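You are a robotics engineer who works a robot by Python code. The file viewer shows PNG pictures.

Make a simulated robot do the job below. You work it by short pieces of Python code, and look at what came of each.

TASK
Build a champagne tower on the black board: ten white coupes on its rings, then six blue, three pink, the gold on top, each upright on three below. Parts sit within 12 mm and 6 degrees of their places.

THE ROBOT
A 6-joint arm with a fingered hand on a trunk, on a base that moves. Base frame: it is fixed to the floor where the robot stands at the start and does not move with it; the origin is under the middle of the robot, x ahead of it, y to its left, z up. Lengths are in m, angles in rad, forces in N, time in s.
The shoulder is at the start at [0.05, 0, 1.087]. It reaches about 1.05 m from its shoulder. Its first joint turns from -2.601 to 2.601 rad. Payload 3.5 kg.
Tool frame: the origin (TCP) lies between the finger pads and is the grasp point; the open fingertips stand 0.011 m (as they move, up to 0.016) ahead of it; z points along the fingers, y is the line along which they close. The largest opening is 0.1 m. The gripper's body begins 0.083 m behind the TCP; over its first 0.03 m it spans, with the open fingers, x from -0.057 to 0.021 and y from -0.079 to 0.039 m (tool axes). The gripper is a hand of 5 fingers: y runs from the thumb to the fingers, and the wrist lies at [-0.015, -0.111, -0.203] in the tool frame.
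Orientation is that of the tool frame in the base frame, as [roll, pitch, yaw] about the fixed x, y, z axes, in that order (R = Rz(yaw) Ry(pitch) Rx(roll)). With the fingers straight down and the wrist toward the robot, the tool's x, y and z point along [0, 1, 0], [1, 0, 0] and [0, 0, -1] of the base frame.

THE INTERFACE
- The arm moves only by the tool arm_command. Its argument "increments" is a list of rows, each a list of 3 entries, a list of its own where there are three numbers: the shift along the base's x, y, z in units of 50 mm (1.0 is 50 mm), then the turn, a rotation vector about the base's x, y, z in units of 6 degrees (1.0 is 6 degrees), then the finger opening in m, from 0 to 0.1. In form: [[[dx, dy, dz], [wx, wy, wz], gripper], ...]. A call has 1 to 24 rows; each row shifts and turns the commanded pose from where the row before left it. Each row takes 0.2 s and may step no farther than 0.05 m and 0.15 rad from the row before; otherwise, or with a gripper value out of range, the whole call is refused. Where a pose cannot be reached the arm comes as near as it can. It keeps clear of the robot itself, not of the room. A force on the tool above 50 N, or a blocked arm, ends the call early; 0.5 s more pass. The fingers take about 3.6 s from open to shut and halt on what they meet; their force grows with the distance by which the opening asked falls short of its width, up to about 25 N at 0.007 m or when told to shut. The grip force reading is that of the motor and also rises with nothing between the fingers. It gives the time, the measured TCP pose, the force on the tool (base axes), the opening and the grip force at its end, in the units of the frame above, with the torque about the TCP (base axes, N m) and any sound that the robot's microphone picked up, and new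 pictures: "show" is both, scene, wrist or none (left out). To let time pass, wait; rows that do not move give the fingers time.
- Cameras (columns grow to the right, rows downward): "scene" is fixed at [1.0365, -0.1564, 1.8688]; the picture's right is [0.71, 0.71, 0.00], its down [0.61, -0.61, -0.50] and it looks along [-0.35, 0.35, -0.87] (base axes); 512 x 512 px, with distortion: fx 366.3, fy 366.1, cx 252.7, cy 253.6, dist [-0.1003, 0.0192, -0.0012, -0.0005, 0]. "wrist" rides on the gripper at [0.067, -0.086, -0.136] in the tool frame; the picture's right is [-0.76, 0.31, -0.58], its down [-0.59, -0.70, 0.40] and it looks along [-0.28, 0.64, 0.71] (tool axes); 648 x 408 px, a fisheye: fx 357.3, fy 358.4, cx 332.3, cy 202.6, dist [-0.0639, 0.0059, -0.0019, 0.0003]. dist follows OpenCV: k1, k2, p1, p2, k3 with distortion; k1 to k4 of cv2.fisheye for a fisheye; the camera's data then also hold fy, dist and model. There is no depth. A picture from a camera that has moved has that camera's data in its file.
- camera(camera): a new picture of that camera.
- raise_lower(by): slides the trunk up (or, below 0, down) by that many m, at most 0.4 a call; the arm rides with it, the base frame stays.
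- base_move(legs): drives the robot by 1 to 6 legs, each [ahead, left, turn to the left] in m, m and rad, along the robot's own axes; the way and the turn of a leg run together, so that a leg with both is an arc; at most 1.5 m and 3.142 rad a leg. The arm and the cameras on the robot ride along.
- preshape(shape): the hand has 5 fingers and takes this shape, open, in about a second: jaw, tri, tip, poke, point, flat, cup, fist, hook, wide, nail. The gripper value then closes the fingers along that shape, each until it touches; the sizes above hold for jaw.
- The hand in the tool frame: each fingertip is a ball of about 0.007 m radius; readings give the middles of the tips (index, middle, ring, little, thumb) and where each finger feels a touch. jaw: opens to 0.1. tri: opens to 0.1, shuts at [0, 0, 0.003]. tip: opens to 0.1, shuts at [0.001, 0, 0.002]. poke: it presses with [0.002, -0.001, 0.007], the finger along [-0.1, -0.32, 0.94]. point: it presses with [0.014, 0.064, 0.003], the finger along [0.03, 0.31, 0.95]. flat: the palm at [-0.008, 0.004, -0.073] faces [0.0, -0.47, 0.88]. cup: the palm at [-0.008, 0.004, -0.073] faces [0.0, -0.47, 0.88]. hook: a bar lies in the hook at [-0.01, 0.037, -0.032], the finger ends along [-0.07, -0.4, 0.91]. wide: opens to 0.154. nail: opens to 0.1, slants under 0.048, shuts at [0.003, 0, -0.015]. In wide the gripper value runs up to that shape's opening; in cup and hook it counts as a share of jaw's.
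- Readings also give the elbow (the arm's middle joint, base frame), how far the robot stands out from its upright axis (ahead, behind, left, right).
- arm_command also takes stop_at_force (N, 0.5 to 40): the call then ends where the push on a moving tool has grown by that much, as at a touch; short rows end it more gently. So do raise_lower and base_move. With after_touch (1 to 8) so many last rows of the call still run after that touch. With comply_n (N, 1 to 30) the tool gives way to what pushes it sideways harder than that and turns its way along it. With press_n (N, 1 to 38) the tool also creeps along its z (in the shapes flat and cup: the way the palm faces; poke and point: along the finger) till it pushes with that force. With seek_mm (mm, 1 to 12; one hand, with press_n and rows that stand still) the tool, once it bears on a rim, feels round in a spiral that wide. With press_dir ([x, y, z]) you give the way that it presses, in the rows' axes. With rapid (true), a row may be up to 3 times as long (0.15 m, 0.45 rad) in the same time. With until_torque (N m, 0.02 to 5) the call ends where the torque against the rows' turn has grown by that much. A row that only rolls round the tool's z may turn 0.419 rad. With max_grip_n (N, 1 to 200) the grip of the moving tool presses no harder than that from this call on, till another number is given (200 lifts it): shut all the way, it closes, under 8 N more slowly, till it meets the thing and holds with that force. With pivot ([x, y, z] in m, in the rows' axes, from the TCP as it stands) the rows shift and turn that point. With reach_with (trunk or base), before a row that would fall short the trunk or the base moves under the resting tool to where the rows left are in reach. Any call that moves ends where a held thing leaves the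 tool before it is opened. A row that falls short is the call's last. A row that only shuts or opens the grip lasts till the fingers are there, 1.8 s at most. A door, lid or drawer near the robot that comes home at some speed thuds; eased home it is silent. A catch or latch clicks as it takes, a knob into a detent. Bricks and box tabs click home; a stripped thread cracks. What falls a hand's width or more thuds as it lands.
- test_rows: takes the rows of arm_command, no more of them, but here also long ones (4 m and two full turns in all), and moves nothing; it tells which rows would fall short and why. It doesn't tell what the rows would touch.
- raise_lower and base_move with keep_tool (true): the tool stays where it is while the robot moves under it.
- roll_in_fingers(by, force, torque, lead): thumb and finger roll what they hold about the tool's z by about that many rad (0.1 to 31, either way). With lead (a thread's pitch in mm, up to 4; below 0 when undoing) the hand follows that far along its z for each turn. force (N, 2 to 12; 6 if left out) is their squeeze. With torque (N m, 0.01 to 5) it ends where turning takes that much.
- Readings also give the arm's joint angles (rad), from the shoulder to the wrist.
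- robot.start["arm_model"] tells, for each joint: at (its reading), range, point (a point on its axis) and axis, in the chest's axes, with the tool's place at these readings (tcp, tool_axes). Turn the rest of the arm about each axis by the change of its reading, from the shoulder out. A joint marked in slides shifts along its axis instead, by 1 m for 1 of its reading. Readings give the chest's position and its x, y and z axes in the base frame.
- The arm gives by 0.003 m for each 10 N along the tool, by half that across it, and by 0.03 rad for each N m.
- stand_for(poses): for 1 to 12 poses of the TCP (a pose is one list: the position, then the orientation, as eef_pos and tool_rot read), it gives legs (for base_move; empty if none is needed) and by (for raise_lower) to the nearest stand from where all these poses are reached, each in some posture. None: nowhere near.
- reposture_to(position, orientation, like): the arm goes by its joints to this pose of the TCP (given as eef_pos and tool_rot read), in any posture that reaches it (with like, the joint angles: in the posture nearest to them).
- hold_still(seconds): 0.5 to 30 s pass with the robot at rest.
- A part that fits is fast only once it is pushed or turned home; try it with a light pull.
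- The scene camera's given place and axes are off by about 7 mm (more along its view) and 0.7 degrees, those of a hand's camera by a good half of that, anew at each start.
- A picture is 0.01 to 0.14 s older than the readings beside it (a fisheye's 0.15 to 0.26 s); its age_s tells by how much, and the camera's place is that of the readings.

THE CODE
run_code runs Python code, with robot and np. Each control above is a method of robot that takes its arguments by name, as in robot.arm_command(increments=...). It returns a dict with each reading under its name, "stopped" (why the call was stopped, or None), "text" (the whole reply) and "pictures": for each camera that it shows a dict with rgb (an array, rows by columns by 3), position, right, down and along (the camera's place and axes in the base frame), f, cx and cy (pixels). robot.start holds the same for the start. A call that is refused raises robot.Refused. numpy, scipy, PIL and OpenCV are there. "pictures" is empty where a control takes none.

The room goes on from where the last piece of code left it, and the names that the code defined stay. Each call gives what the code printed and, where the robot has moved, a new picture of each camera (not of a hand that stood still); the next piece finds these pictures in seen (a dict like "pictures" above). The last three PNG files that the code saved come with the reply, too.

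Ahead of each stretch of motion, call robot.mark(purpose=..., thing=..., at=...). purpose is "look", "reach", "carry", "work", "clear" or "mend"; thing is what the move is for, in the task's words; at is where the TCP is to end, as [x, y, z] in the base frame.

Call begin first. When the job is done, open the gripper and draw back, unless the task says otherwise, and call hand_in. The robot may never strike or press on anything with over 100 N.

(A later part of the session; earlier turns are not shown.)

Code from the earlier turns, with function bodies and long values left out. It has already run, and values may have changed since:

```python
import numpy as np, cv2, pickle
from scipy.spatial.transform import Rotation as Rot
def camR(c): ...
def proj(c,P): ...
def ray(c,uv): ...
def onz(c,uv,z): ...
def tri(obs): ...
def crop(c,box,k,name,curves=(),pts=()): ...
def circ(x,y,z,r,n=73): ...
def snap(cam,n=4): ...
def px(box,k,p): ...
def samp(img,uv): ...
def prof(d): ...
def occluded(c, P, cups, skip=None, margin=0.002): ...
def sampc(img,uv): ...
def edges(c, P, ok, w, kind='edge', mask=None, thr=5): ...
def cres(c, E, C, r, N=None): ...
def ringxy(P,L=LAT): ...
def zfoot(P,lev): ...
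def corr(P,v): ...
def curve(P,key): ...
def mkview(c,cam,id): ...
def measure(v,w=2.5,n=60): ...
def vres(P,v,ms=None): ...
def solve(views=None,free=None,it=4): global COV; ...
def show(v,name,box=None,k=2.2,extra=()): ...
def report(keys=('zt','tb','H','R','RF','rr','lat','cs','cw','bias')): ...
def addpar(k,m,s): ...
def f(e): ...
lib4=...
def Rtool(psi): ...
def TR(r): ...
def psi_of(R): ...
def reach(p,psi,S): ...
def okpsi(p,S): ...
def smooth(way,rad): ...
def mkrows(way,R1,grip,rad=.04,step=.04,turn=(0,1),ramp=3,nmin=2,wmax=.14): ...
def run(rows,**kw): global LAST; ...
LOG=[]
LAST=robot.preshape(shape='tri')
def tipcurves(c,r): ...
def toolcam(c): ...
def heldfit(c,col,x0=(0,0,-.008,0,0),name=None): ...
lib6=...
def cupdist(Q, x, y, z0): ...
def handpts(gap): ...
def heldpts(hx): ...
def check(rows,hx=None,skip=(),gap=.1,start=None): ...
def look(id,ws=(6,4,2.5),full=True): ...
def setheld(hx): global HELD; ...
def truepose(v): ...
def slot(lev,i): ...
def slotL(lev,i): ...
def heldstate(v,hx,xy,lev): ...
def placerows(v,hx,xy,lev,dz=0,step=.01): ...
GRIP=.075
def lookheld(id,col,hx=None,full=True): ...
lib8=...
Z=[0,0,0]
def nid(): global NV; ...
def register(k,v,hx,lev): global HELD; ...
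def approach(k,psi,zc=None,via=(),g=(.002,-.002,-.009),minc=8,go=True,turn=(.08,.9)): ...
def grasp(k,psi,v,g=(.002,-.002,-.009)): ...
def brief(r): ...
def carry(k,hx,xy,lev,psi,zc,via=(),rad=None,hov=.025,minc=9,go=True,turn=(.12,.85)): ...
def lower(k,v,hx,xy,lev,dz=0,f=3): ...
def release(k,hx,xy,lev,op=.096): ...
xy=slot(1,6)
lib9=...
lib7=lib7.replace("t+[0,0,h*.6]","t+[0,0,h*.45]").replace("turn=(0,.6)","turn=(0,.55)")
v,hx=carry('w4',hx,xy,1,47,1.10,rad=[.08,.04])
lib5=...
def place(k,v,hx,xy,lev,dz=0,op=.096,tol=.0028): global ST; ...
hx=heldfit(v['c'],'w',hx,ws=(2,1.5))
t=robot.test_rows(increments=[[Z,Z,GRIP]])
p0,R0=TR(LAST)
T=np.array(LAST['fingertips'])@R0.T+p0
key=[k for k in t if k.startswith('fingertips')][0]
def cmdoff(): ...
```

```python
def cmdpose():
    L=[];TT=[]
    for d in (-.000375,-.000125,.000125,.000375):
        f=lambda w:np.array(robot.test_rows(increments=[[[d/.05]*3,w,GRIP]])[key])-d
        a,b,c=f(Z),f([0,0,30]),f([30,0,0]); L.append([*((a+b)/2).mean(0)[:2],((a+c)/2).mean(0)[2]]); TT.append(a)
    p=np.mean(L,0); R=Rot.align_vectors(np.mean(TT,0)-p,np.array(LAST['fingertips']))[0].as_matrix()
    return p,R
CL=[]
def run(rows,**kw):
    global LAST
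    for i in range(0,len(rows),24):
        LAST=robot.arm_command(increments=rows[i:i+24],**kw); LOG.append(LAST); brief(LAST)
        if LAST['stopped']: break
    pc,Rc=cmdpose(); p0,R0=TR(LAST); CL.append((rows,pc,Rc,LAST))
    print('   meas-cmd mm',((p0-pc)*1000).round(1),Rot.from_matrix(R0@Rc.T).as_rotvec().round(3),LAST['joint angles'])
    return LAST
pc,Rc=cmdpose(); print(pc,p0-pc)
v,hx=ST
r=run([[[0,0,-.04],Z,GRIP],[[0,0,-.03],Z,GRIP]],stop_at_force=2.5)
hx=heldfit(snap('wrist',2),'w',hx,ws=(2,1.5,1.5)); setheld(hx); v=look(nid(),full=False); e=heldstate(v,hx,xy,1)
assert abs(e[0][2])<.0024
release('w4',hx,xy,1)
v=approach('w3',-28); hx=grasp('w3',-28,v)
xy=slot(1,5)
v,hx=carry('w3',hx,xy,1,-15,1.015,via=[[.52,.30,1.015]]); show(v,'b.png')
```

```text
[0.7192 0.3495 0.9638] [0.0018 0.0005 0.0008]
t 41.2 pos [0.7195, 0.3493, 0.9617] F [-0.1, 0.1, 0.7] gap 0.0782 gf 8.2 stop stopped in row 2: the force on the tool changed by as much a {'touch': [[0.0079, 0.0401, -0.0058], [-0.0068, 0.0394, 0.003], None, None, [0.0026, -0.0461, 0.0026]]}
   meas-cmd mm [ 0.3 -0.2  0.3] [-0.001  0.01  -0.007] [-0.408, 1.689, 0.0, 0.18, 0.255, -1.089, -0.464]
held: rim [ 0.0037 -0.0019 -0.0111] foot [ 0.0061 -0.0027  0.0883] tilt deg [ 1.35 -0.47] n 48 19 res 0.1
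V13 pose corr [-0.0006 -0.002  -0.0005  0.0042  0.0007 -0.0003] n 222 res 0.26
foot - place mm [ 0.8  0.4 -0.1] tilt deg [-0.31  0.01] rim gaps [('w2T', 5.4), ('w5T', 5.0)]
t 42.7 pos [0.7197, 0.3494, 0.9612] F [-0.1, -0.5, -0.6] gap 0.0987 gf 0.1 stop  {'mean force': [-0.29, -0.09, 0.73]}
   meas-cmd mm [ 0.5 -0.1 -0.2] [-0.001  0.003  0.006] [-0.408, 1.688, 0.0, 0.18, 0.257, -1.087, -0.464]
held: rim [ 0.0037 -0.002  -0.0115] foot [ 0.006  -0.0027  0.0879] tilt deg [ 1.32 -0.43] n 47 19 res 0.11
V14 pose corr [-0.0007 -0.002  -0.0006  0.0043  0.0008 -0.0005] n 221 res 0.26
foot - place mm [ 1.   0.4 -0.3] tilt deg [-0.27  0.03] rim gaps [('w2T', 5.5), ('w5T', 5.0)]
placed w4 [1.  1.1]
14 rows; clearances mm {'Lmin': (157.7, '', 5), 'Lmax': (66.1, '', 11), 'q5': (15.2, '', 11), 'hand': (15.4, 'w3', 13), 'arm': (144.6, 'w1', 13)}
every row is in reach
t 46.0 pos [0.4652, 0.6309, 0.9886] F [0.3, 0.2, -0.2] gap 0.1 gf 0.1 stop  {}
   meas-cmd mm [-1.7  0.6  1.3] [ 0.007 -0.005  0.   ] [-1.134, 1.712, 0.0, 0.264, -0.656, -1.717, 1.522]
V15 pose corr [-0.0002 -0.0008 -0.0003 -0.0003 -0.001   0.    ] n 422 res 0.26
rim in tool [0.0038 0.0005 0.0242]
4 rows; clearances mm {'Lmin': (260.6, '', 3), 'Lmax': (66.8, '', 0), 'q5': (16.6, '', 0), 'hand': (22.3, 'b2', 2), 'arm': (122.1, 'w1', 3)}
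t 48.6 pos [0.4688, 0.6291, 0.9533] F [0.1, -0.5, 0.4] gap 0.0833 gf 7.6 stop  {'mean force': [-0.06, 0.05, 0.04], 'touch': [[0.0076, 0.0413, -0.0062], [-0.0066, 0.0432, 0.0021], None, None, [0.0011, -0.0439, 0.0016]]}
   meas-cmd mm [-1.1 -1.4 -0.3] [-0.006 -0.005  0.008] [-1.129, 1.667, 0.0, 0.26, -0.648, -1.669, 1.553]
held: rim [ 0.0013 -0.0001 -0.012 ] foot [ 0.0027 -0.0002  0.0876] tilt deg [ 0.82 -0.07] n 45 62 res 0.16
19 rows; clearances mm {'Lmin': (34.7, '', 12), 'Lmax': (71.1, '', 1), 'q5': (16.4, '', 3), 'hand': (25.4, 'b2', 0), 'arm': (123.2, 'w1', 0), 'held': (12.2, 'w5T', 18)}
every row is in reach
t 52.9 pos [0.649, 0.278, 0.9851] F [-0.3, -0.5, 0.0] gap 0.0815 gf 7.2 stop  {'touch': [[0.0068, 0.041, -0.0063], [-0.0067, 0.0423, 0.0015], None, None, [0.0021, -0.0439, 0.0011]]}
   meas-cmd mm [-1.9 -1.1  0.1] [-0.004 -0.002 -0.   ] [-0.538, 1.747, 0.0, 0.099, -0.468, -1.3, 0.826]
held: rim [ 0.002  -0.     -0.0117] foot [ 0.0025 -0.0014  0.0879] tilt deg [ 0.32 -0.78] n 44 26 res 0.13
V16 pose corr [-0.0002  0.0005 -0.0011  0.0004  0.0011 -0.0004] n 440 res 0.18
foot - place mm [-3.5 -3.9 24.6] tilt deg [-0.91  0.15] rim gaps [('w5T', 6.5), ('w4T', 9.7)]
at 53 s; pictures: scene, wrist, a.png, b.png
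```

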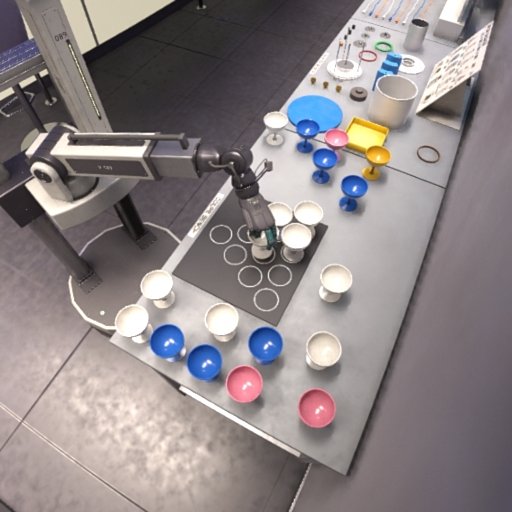

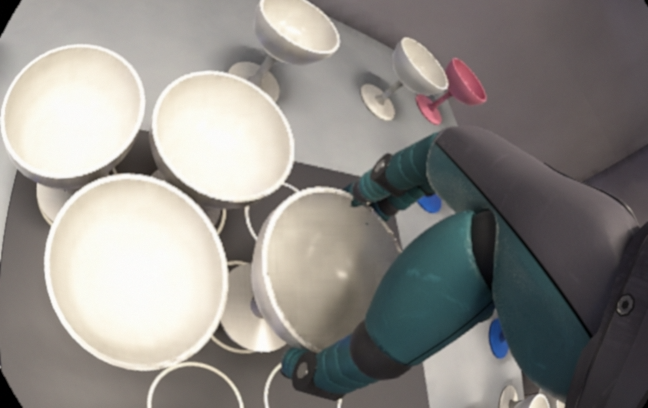

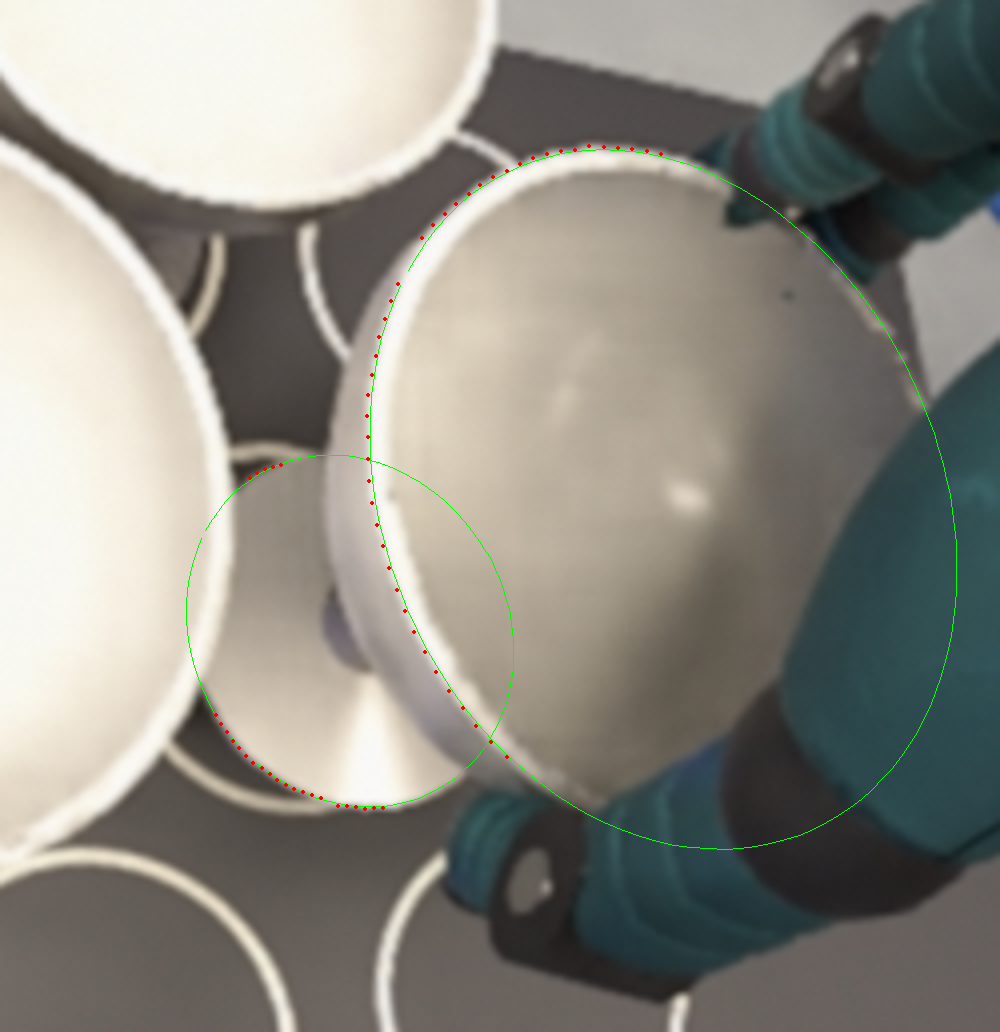

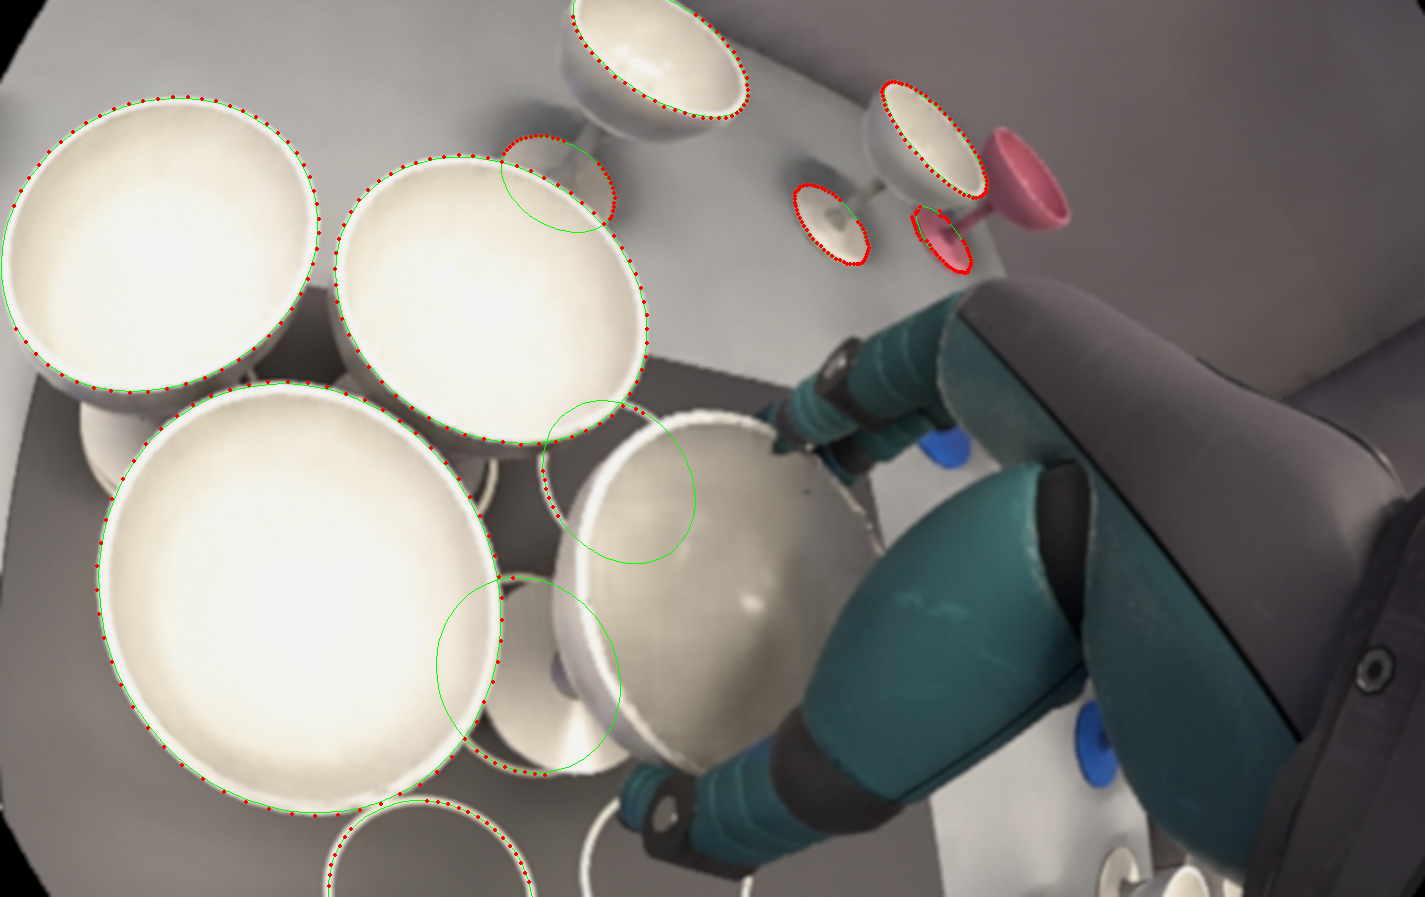

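```python
def CP(): return CL[-1][1].copy(),TR(LAST)[1]
lib4=lib4.replace("p0,R0=TR(LAST); pts,s","p0,R0=CP(); pts,s"); src=lib4[lib4.index('def mkrows'):lib4.index('def brief')]; exec(src)
lib6=lib6.replace("p,R=start or TR(LAST)","p,R=start or CP()"); exec(lib6)
lib7=lib7.replace("p0,R0=TR(LAST); t=p0+p1-p","p0,R0=CP(); t=p1+.5*(p0-p)"); exec(lib7)
lib8=lib8.replace("p,R=truepose(v); p0,R0=TR(LAST); R1","p,R=truepose(v); p0,R0=CP(); R1").replace("t=C-R1@g+p0-p+[0,0,-.0005]","t=C-R1@g+.5*(p0-p)").replace("p0,R0=TR(LAST); R1=Rtool(psi); C","p0,R0=CP(); R1=Rtool(psi); C").replace("(.002,-.002,-.009)","(.002,-.001,-.009)"); exec(lib8)
lib9=lib9.replace("p0,R0=TR(LAST); R1=Rtool(psi); N","p0,R0=CP(); R1=Rtool(psi); N"); exec(lib9)
place('w3',v,hx,xy,1,dz=-.0005)
v=approach('w1',-25); hx=grasp('w1',-25,v)
xy=slot(1,1)
v,hx=carry('w1',hx,xy,1,-64,1.015,via=[[.47,.33,1.015]],turn=(.2,.92)); show(v,'b.png')
```

```text
foot - place mm [-3.5 -3.9 24.6] tilt deg [-0.91  0.15] rim gaps [('w5T', 6.5), ('w4T', 9.7)]
4 rows; clearances mm {'Lmin': (96.0, '', 3), 'Lmax': (231.5, '', 0), 'q5': (40.6, '', 0), 'hand': (22.6, 'w4T', 3), 'arm': (167.4, 'w5T', 3), 'held': (3.1, 'w5T', 3)}
t 54.3 pos [0.6525, 0.2814, 0.9614] F [-0.2, -0.2, 0.7] gap 0.0814 gf 7.9 stop  {'touch': [[0.0081, 0.0404, -0.0058], [-0.0072, 0.0421, 0.0022], None, None, [0.0007, -0.0439, 0.0009]]}
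   meas-cmd mm [ 0.5 -1.3  1.8] [-0.003  0.001  0.002] [-0.545, 1.703, 0.0, 0.098, -0.487, -1.255, 0.857]
held: rim [ 0.0019 -0.0002 -0.0117] foot [-0.0007 -0.0017  0.0878] tilt deg [-1.47 -0.88] n 46 12 res 0.17
V17 pose corr [-0.001  -0.0002  0.0017  0.0004  0.0012  0.0002] n 329 res 0.21
foot - place mm [-1.9 -1.8  2.4] tilt deg [-0.65 -1.56] rim gaps [('w5T', 2.0), ('w4T', 5.3)]
Traceback (most recent call last):
  File "code27", line 8, in <module>
    place('w3',v,hx,xy,1,dz=-.0005)
    ~~~~~^^^^^^^^^^^^^^^^^^^^^^^^^^
  File "code24", line 6, in place
    assert np.linalg.norm(e[:2])<tol and abs(e[2])<.0024 and tilt<1.6,'not seated'
           ^^^^^^^^^^^^^^^^^^^^^^^^^^^^^^^^^^^^^^^^^^^^^^^^^^^^^^^^^^
AssertionError: not seated
at 54 s; pictures: scene, wrist, a.png
```

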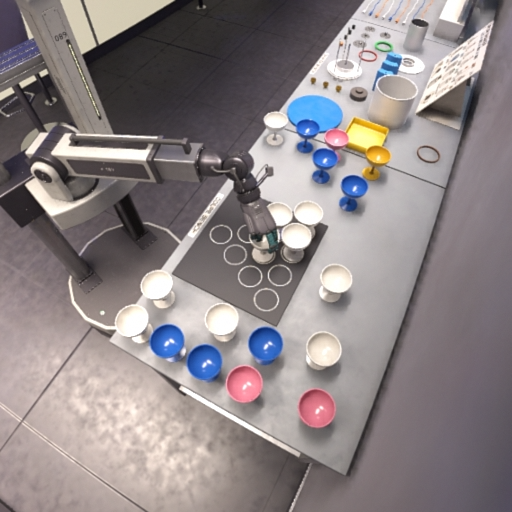

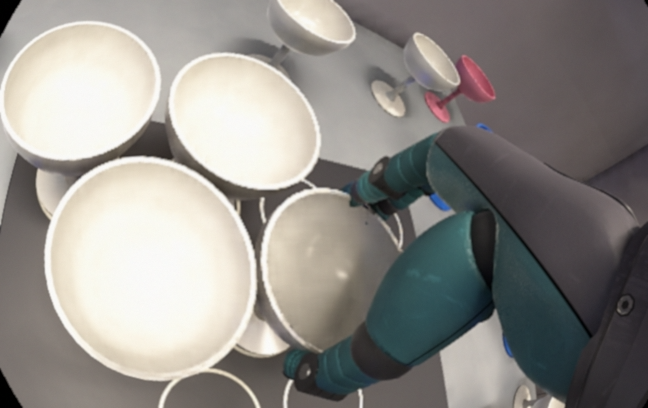

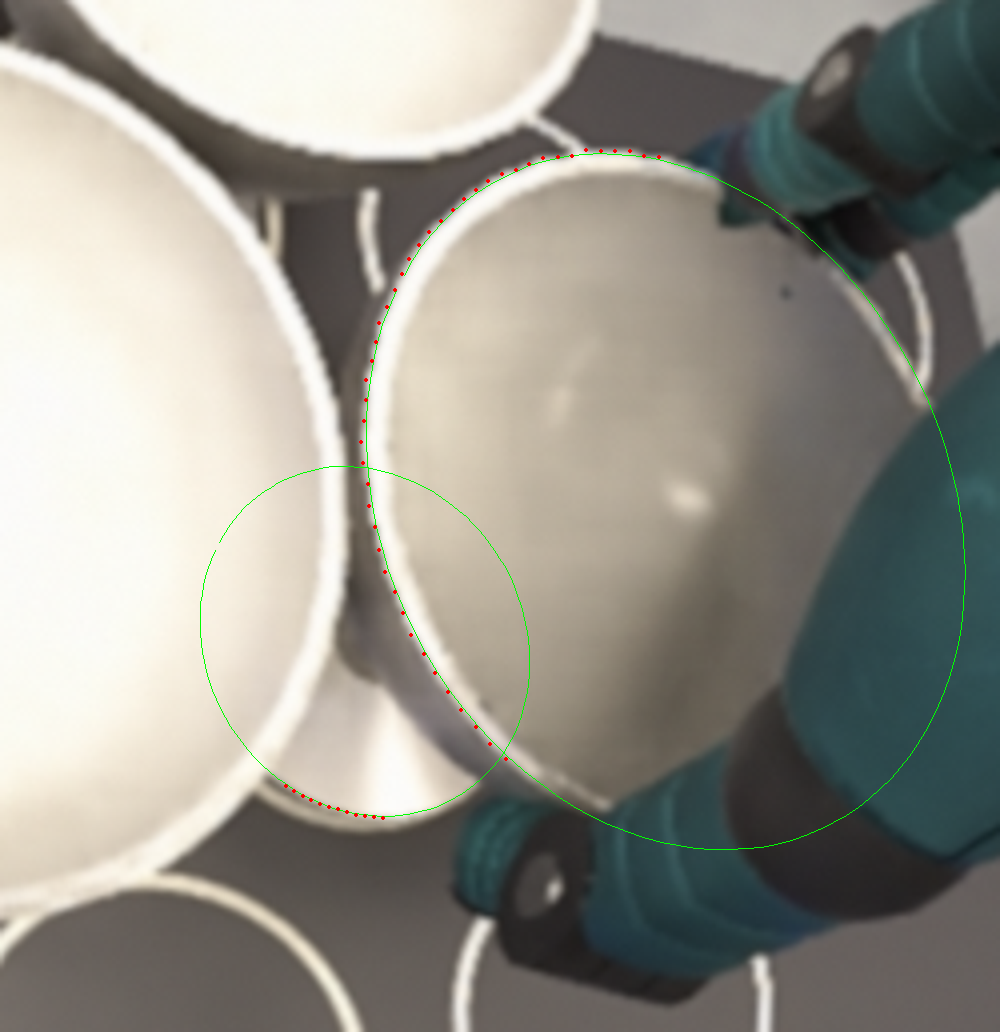

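```python
def place(k,v,hx,xy,lev,dz=0,op=.096,tol=.0028):
    global ST
    for i in range(2):
        v,hx,e,tilt=lower(k,v,hx,xy,lev,dz,f=2.5); ST=(v,hx)
        if e[2]<.0018 or LAST['stopped']: break
    assert np.linalg.norm(e[:2])<tol and abs(e[2])<.0024 and tilt<1.8,'not seated'
    return release(k,hx,xy,lev,op)
v,hx=ST
place('w3',v,hx,xy,1,dz=-.0018)
v=approach('w1',-25); hx=grasp('w1',-25,v)
xy=slot(1,1)
v,hx=carry('w1',hx,xy,1,-64,1.015,via=[[.47,.33,1.015]],turn=(.2,.92)); show(v,'b.png')
```

```text
foot - place mm [-1.9 -1.8  2.4] tilt deg [-0.65 -1.56] rim gaps [('w5T', 2.0), ('w4T', 5.3)]
2 rows; clearances mm {'Lmin': (91.1, '', 1), 'Lmax': (235.8, '', 0), 'q5': (43.6, '', 0), 'hand': (22.7, 'w4T', 0), 'arm': (167.8, 'w5T', 1), 'held': (3.3, 'w5T', 0)}
t 55.3 pos [0.6515, 0.2837, 0.9607] F [0.3, -0.3, -1.2] gap 0.0813 gf 7.6 stop stopped in row 2: the force on the tool changed by as much a {'touch': [[0.0078, 0.0411, -0.0056], [-0.0068, 0.0415, 0.002], None, None, [0.001, -0.044, 0.0008]]}
   meas-cmd mm [-0.5  1.  -0. ] [-0.006 -0.     0.007] [-0.541, 1.702, 0.0, 0.093, -0.476, -1.232, 0.866]
held: rim [ 0.0019 -0.0003 -0.0121] foot [-0.0009 -0.0026  0.0874] tilt deg [-1.58 -1.34] n 46 10 res 0.12
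V18 pose corr [ 0.0013 -0.      0.0002  0.0016 -0.0008 -0.0012] n 317 res 0.19
foot - place mm [-0.9 -0.4  0.7] tilt deg [-0.39 -0.36] rim gaps [('w5T', 2.8), ('w4T', 5.3)]
t 56.8 pos [0.6515, 0.2839, 0.9607] F [-0.6, -0.7, 0.1] gap 0.0975 gf 0.0 stop  {'mean force': [0.2, -0.02, 0.17]}
   meas-cmd mm [-0.5  1.1  0.1] [-0.006 -0.009  0.   ] [-0.541, 1.702, 0.0, 0.093, -0.476, -1.232, 0.866]
held: rim [ 0.0013 -0.0004 -0.0117] foot [-0.0014 -0.0022  0.0879] tilt deg [-1.55 -1.05] n 45 10 res 0.13
V19 pose corr [ 0.0008 -0.0005  0.0003  0.0015 -0.0008 -0.0013] n 318 res 0.2
foot - place mm [-1.1 -1.2  0.3] tilt deg [-0.12 -0.4 ] rim gaps [('w5T', 3.3), ('w4T', 6.4)]
placed w3 [-0.9 -0.4]
18 rows; clearances mm {'Lmin': (92.4, '', 0), 'Lmax': (66.0, '', 16), 'q5': (10.0, '', 15), 'hand': (15.9, 'w1', 17), 'arm': (158.4, 'w1', 17)}
every row is in reach
t 60.9 pos [0.3254, 0.6881, 0.987] F [-0.5, -0.1, 0.2] gap 0.1002 gf 0.0 stop  {}
   meas-cmd mm [0.  2.5 0.7] [ 0.004 -0.004 -0.002] [-1.337, 1.712, 0.0, 0.265, -0.649, -1.801, 1.651]
V20 pose corr [ 0.0004  0.0005 -0.0006 -0.0009 -0.0022 -0.0025] n 281 res 0.23
rim in tool [-0.0005 -0.0004  0.0234]
4 rows; clearances mm {'Lmin': (256.9, '', 3), 'Lmax': (69.6, '', 0), 'q5': (12.0, '', 0), 'hand': (38.4, 'b1', 3), 'arm': (220.1, 'b1', 3)}
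t 63.5 pos [0.3252, 0.6838, 0.9547] F [0.7, -0.8, 1.0] gap 0.0816 gf 7.2 stop  {'mean force': [0.24, 0.01, 0.32], 'touch': [[0.008, 0.0407, -0.0051], [-0.0064, 0.042, 0.0044], None, None, [0.0013, -0.0445, 0.0029]]}
   meas-cmd mm [ 0.2 -0.6  0.8] [-0.005 -0.003  0.009] [-1.339, 1.669, 0.0, 0.258, -0.644, -1.768, 1.679]
held: rim [ 0.0028 -0.0003 -0.0098] foot [0.0016 0.0001 0.0896] tilt deg [-0.7   0.27] n 47 53 res 0.17
19 rows; clearances mm {'Lmin': (86.3, '', 13), 'Lmax': (72.1, '', 1), 'q5': (3.9, '', 13), 'hand': (20.5, 'w3T', 18), 'arm': (191.1, 'w5T', 18), 'held': (10.7, 'w5T', 18)}
every row is in reach
t 67.6 pos [0.5569, 0.3057, 0.9869] F [0.3, -0.5, -1.2] gap 0.0821 gf 7.9 stop  {'touch': [[0.0084, 0.042, -0.0049], [-0.0073, 0.0418, 0.0039], None, None, [0.0007, -0.0436, 0.0032]]}
   meas-cmd mm [0.3 1.3 0.7] [0.002 0.001 0.012] [-0.726, 1.742, 0.0, 0.126, -0.646, -1.873, 1.681]
held: rim [ 0.0029 -0.0003 -0.0093] foot [ 0.0009 -0.0013  0.0902] tilt deg [-1.15 -0.61] n 46 38 res 0.14
V21 pose corr [-0.0009  0.0001  0.0023 -0.0006  0.0021 -0.0016] n 524 res 0.22
foot - place mm [-8.5  2.4 27.7] tilt deg [-1.83  0.04] rim gaps [('w5T', 5.7), ('w3T', 9.5)]
at 68 s; pictures: scene, wrist, a.png, b.png
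```

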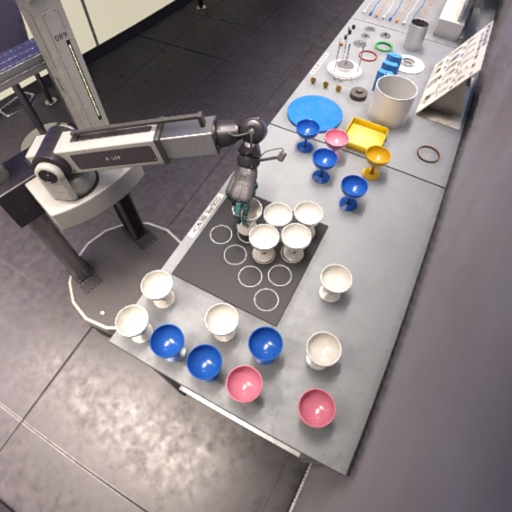

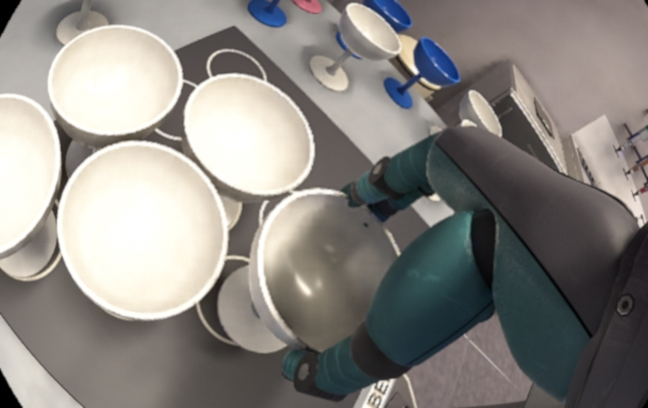

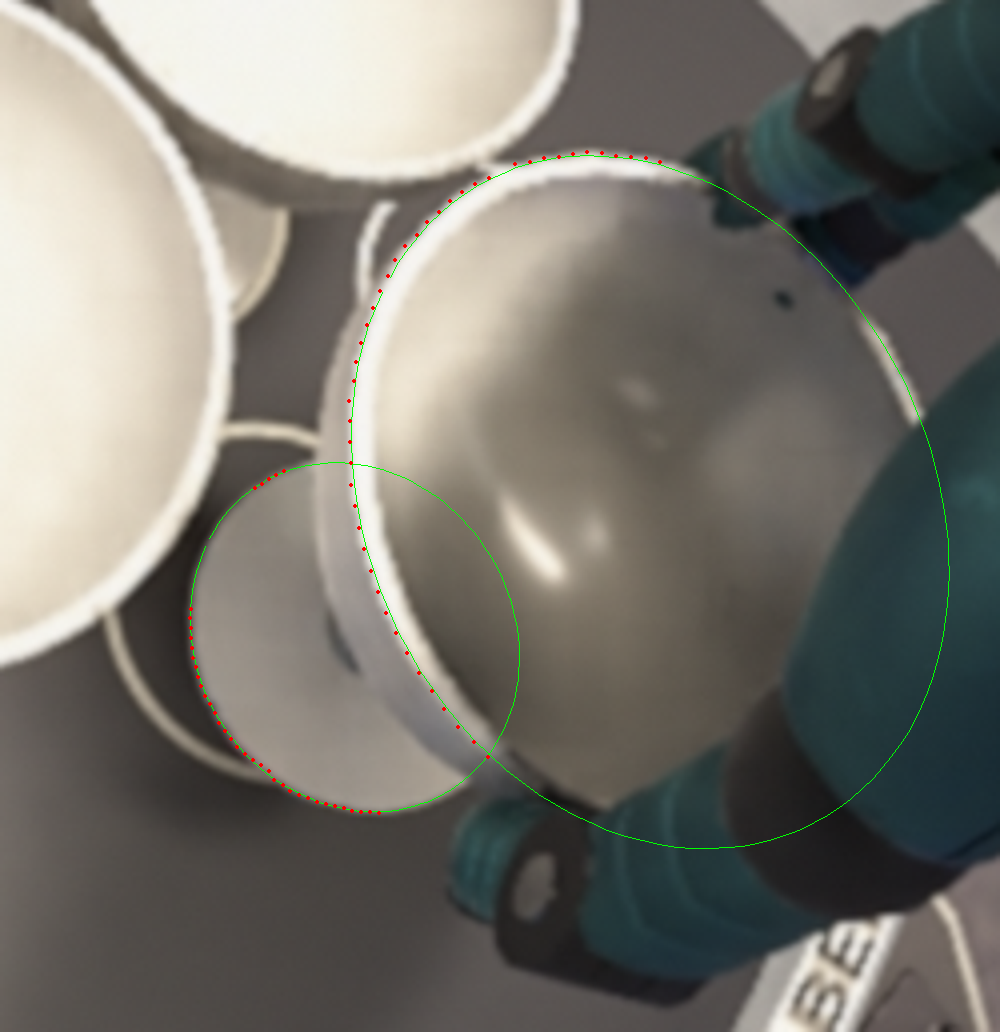

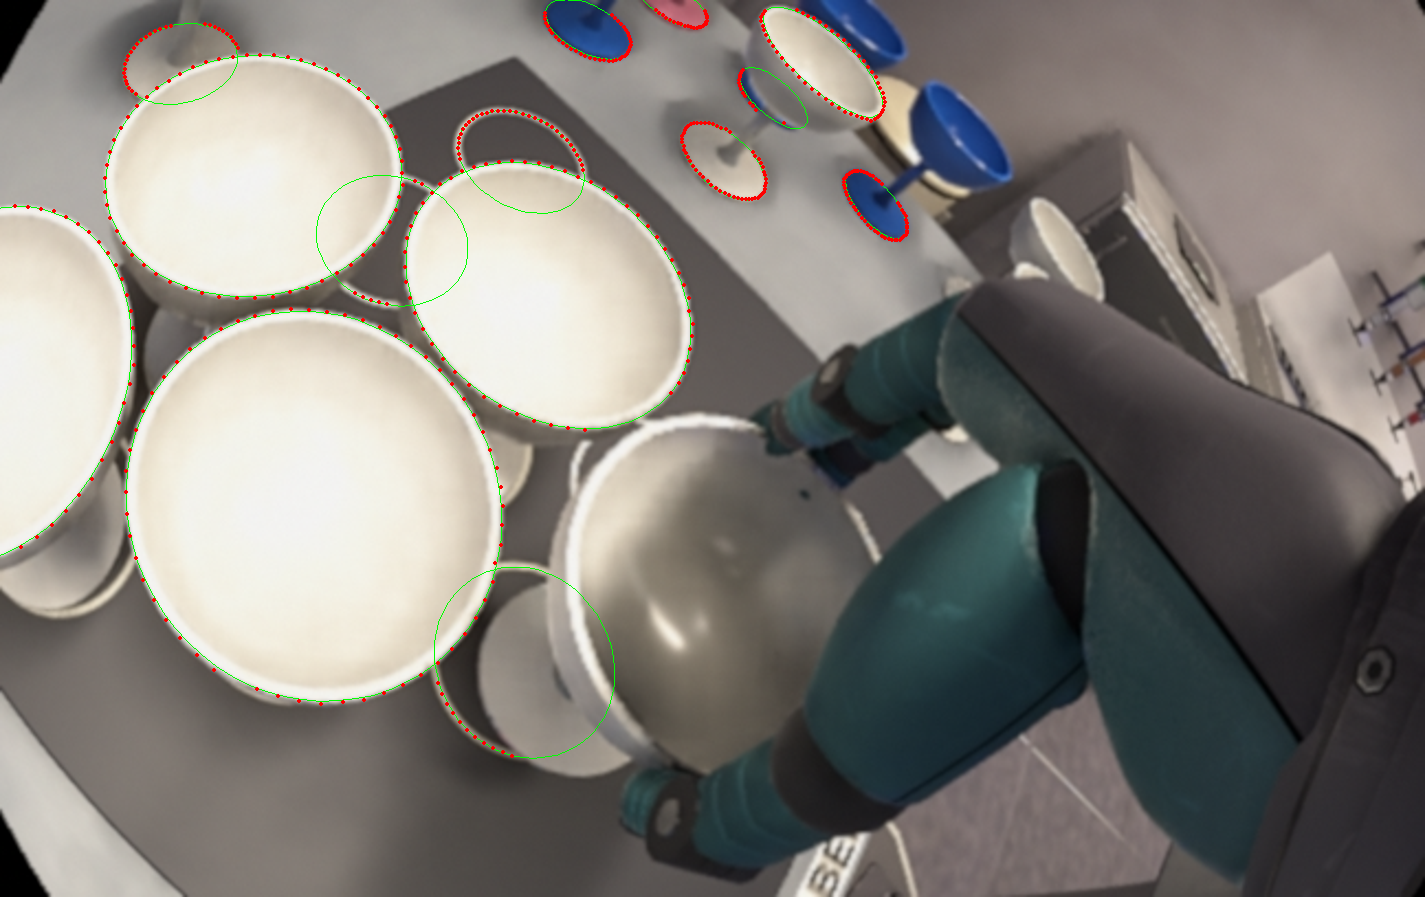

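```python
place('w1',v,hx,xy,1,dz=-.0015)
v=approach('w9',30,turn=(.08,.8)); hx=grasp('w9',30,v)
xy=slot(1,8)
v,hx=carry('w9',hx,xy,1,45,1.015,via=[[.81,.255,1.015]]); show(v,'b.png')
```

```text
foot - place mm [-8.5  2.4 27.7] tilt deg [-1.83  0.04] rim gaps [('w5T', 5.7), ('w3T', 9.5)]
4 rows; clearances mm {'Lmin': (117.9, '', 3), 'Lmax': (206.8, '', 0), 'q5': (7.8, '', 0), 'hand': (12.2, 'w3T', 2), 'arm': (170.3, 'w5T', 3), 'held': (2.4, 'w3T', 3)}
t 69.5 pos [0.5596, 0.3017, 0.9627] F [-2.1, -0.6, 1.4] gap 0.077 gf 8.0 stop stopped in row 4: the force on the tool changed by as much a {'touch': [[0.0087, 0.0422, -0.0047], [-0.0067, 0.0422, 0.0024], None, None, [0.0009, -0.0434, 0.0032]]}
   meas-cmd mm [-1.5 -1.4 -0.3] [-0.004 -0.004  0.013] [-0.726, 1.7, 0.0, 0.119, -0.658, -1.819, 1.721]
held: rim [ 0.0024  0.0009 -0.0086] foot [0.0001 0.0001 0.0908] tilt deg [-1.29 -0.51] n 44 25 res 0.18
V22 pose corr [-0.0003  0.0006 -0.001  -0.0012 -0.001  -0.0005] n 476 res 0.2
foot - place mm [-0.7 -1.8 -0.4] tilt deg [ 0.1  -0.22] rim gaps [('w5T', 5.2), ('w3T', 4.3)]
t 71.0 pos [0.5598, 0.3015, 0.9626] F [1.0, -0.3, 0.1] gap 0.097 gf 0.0 stop  {'mean force': [0.0, -0.33, 0.2]}
   meas-cmd mm [-1.3 -1.7 -0.4] [-0.003  0.003 -0.005] [-0.726, 1.7, 0.0, 0.119, -0.658, -1.819, 1.721]
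held: rim [ 0.0024  0.0019 -0.0091] foot [0.0007 0.0006 0.0903] tilt deg [-0.96 -0.75] n 41 26 res 0.17
V23 pose corr [-0.0004  0.0006 -0.0011 -0.0004 -0.0007 -0.0001] n 470 res 0.21
foot - place mm [ 0.1 -2.1 -0.1] tilt deg [0.29 0.14] rim gaps [('w5T', 5.5), ('w3T', 3.7)]
placed w1 [-0.3 -2.6]
19 rows; clearances mm {'Lmin': (118.6, '', 0), 'Lmax': (12.8, '', 16), 'q5': (9.1, '', 1), 'hand': (11.8, 'w3T', 0), 'arm': (114.2, 'w3T', 18)}
every row is in reach
t 75.8 pos [0.8839, 0.3278, 0.9856] F [-0.7, 0.4, -0.2] gap 0.0997 gf 0.1 stop  {}
   meas-cmd mm [-2.2  0.9 -0.7] [-0.012 -0.004 -0.001] [-0.335, 1.7, 0.0, 0.314, 0.122, -1.066, -0.216]
V24 pose corr [ 0.0007 -0.0003  0.0005 -0.0006 -0.0019  0.0005] n 86 res 0.15
rim in tool [0.0015 0.0006 0.0221]
4 rows; clearances mm {'Lmin': (313.1, '', 3), 'Lmax': (15.4, '', 0), 'q5': (53.8, '', 0), 'hand': (78.7, 'w4T', 3), 'arm': (91.0, 'w3T', 3)}
t 78.4 pos [0.8859, 0.3276, 0.955] F [-0.4, -0.6, 0.2] gap 0.077 gf 8.1 stop  {'mean force': [0.1, -0.14, 0.11], 'touch': [[0.0079, 0.0444, -0.0063], [-0.0063, 0.0434, 0.003], None, None, [0.0008, -0.0427, 0.003]]}
   meas-cmd mm [-0.7  0.4  0.1] [ 0.003  0.004 -0.002] [-0.33, 1.66, 0.0, 0.314, 0.141, -1.03, -0.225]
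held: rim [ 0.0018  0.0008 -0.0101] foot [0.0021 0.0015 0.0893] tilt deg [0.19 0.4 ] n 46 61 res 0.16
11 rows; clearances mm {'Lmin': (174.5, '', 10), 'Lmax': (15.5, '', 1), 'q5': (45.8, '', 7), 'hand': (28.9, 'w4T', 10), 'arm': (92.4, 'w3T', 0), 'held': (12.5, 'w4T', 10)}
every row is in reach
t 81.1 pos [0.7444, 0.2575, 0.9851] F [0.1, -0.4, -1.1] gap 0.0818 gf 7.9 stop  {'touch': [[0.0083, 0.0416, -0.0052], [-0.0071, 0.0418, 0.0045], None, None, [0.0015, -0.0431, 0.0027]]}
   meas-cmd mm [ 0.7 -0.5 -1.3] [ 0.009 -0.    -0.005] [-0.26, 1.726, 0.0, 0.175, 0.339, -1.166, -0.567]
held: rim [ 0.0022  0.0004 -0.0097] foot [-0.0009 -0.0004  0.0896] tilt deg [-1.75 -0.43] n 46 32 res 0.18
V25 pose corr [-0.0003 -0.0002 -0.0003  0.0019  0.0011 -0.0003] n 294 res 0.19
foot - place mm [ 3.8 -4.7 23. ] tilt deg [ 1.07 -1.19] rim gaps [('w4T', 7.1), ('w3T', 7.3)]
at 81 s; pictures: scene, wrist, a.png, b.png
```

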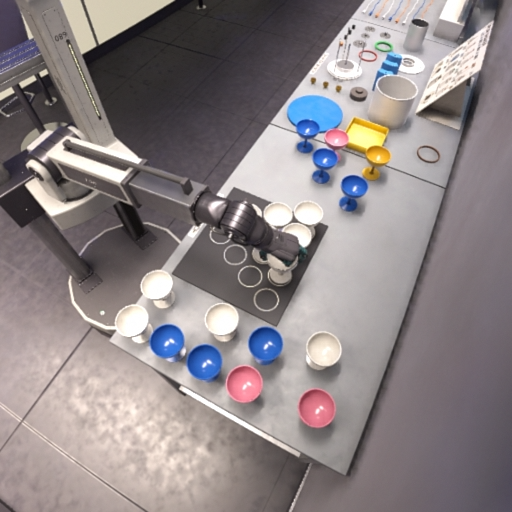

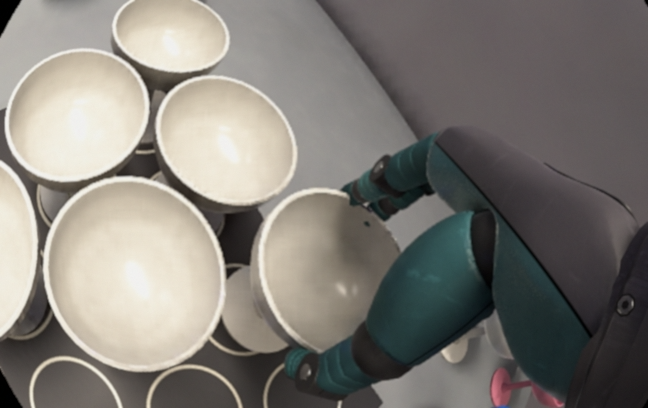

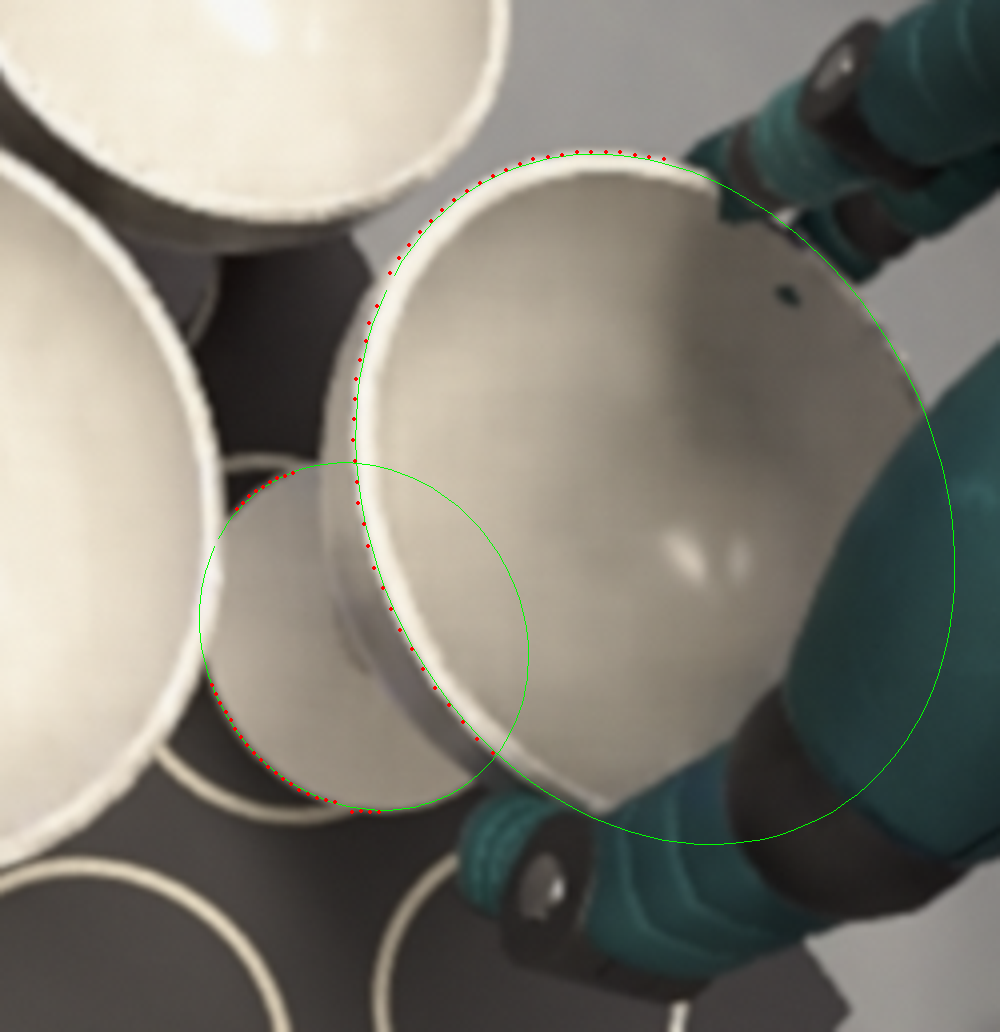

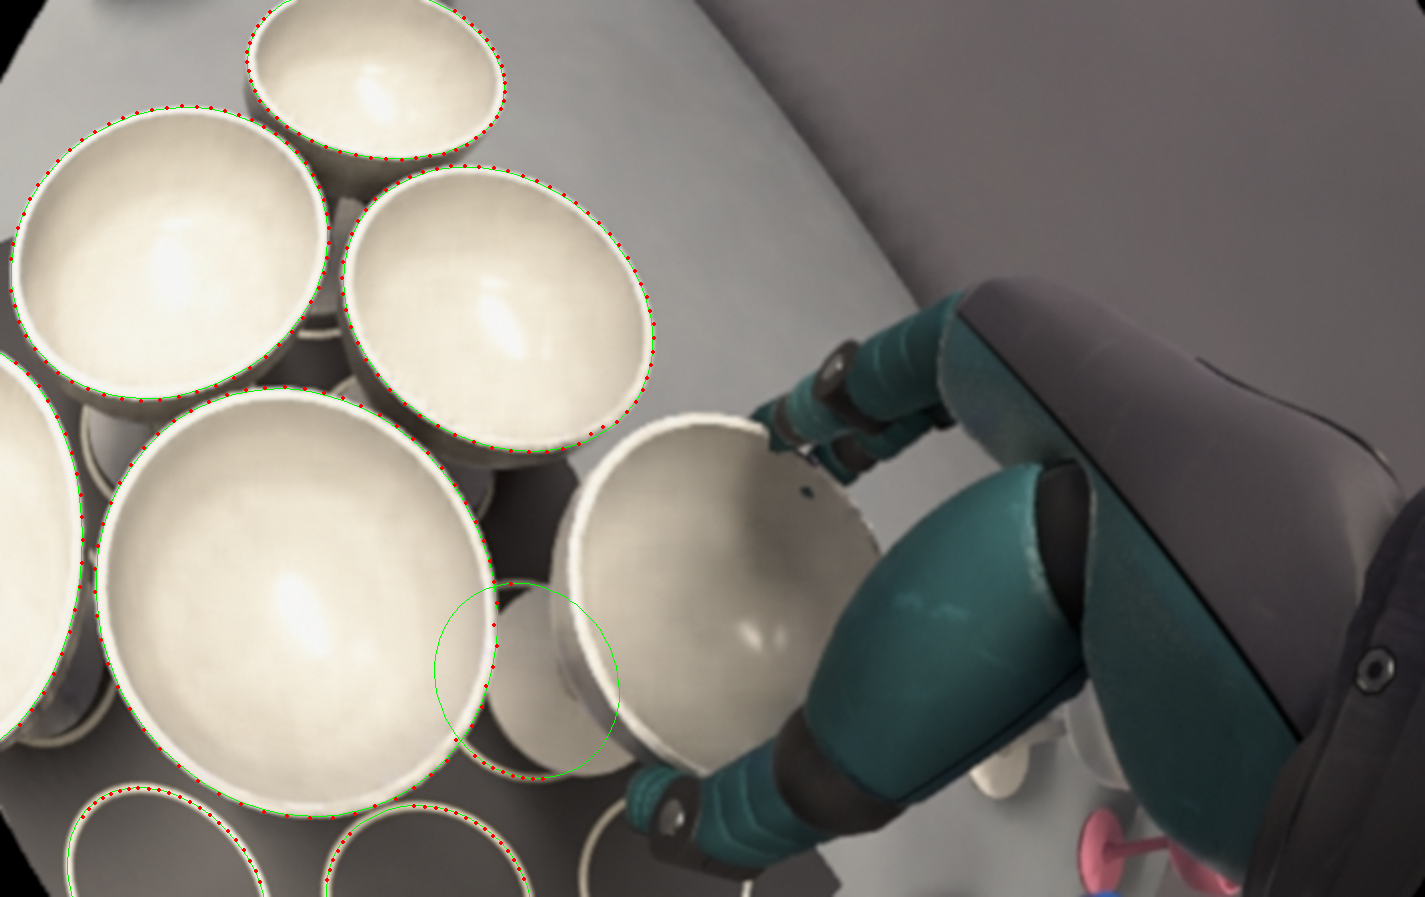

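```python
def dirv(a): return np.array([np.cos(np.radians(a)),np.sin(np.radians(a))])
xy=slot(1,8)+.001*dirv(17)
place('w9',v,hx,xy,1,dz=-.0015)
v=approach('w8',-22); hx=grasp('w8',-22,v)
xy=slot(1,4)+.002*dirv(235)
v,hx=carry('w8',hx,xy,1,-24,1.015); show(v,'b.png')
```

```text
foot - place mm [ 2.8 -4.9 23. ] tilt deg [ 1.07 -1.19] rim gaps [('w4T', 7.1), ('w3T', 7.3)]
4 rows; clearances mm {'Lmin': (172.6, '', 3), 'Lmax': (156.9, '', 1), 'q5': (48.1, '', 0), 'hand': (22.7, 'w4T', 2), 'arm': (125.7, 'w6', 3), 'held': (4.7, 'w4T', 3)}
t 82.7 pos [0.7414, 0.2614, 0.9636] F [-0.2, -0.9, 0.6] gap 0.0814 gf 8.5 stop  {'touch': [[0.0077, 0.0424, -0.0046], [-0.008, 0.0416, 0.0034], None, None, [0.0001, -0.0432, 0.0032]]}
   meas-cmd mm [-1.1  0.1  2.7] [ 0.002 -0.    -0.003] [-0.262, 1.691, 0.0, 0.173, 0.36, -1.143, -0.574]
held: rim [ 0.0019  0.0005 -0.0093] foot [-0.0014 -0.0005  0.09  ] tilt deg [-1.96 -0.54] n 47 14 res 0.12
V26 pose corr [-0.0004  0.0001 -0.0003  0.0007 -0.0001  0.0011] n 258 res 0.16
foot - place mm [-0.4 -0.7 -0.1] tilt deg [ 0.16 -0.61] rim gaps [('w4T', 3.7), ('w3T', 5.0)]
t 84.2 pos [0.7414, 0.2617, 0.9631] F [-0.6, -0.2, 0.0] gap 0.0972 gf 0.0 stop  {'mean force': [-0.16, -0.28, 0.58]}
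   meas-cmd mm [-1.   0.3  2.2] [-0.002 -0.005  0.001] [-0.262, 1.689, 0.0, 0.173, 0.36, -1.143, -0.574]
held: rim [ 0.0006  0.0002 -0.0099] foot [-0.0015 -0.0004  0.0895] tilt deg [-1.24 -0.37] n 46 14 res 0.13
V27 pose corr [ 0.0003  0.0006 -0.0007  0.0013 -0.0001 -0.0006] n 258 res 0.16
foot - place mm [-0.5 -0.4 -0.3] tilt deg [-0.2  0. ] rim gaps [('w4T', 4.5), ('w3T', 5.6)]
placed w9 [-0.2 -0.6]
13 rows; clearances mm {'Lmin': (116.6, '', 12), 'Lmax': (155.1, '', 1), 'q5': (45.4, '', 9), 'hand': (15.9, 'w8', 12), 'arm': (120.6, 'w6', 12)}
every row is in reach
t 87.2 pos [0.7435, 0.0231, 0.9863] F [-0.8, 0.2, -0.4] gap 0.0989 gf 0.0 stop  {}
   meas-cmd mm [-1.3 -0.9  0.3] [ 0.     0.009 -0.002] [-0.082, 1.744, 0.0, 0.117, -0.293, -1.168, 0.508]
V28 pose corr [-0.0004  0.001   0.0021 -0.0006  0.0006  0.0026] n 443 res 0.28
rim in tool [0.0031 0.0011 0.0257]
4 rows; clearances mm {'Lmin': (112.2, '', 3), 'Lmax': (215.4, '', 0), 'q5': (47.9, '', 0), 'hand': (20.7, 'b5', 3), 'arm': (96.2, 'w6', 3)}
t 90.6 pos [0.7474, 0.0239, 0.952] F [0.5, -0.1, 1.0] gap 0.0764 gf 7.2 stop  {'mean force': [0.06, -0.05, 0.2], 'touch': [[0.0076, 0.0418, -0.0078], [-0.0077, 0.0424, 0.0006], None, None, [-0.001, -0.0443, 0.0022]]}
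   meas-cmd mm [ 1.4 -0.5 -0.5] [ 0.004  0.    -0.008] [-0.087, 1.686, 0.0, 0.115, -0.309, -1.119, 0.527]
held: rim [ 0.001   0.0003 -0.0105] foot [0.0015 0.0008 0.089 ] tilt deg [0.28 0.33] n 45 60 res 0.17
13 rows; clearances mm {'Lmin': (19.9, '', 12), 'Lmax': (215.5, '', 2), 'q5': (34.1, '', 10), 'hand': (23.5, 'b5', 0), 'arm': (97.6, 'w6', 0), 'held': (11.8, 'w1T', 12)}
every row is in reach
t 93.6 pos [0.5819, 0.2124, 0.9841] F [-0.4, 0.1, -0.7] gap 0.0831 gf 7.4 stop  {'touch': [[0.0076, 0.0418, -0.0067], [-0.0076, 0.0403, 0.002], None, None, [-0.0014, -0.0442, 0.0023]]}
   meas-cmd mm [-2.9  1.6 -0.8] [-0.002  0.005 -0.011] [-0.52, 1.77, 0.0, 0.019, -0.522, -1.375, 0.934]
held: rim [ 0.0014 -0.0005 -0.0103] foot [ 0.001  -0.0007  0.0892] tilt deg [-0.23 -0.17] n 46 19 res 0.15
V29 pose corr [-0.0004 -0.0002  0.0002 -0.0014  0.0014  0.0004] n 563 res 0.17
foot - place mm [-6.1 -2.8 24.1] tilt deg [ 0.07 -0.53] rim gaps [('w3T', 11.1), ('w1T', 3.9)]
at 94 s; pictures: scene, wrist, a.png, b.png
```

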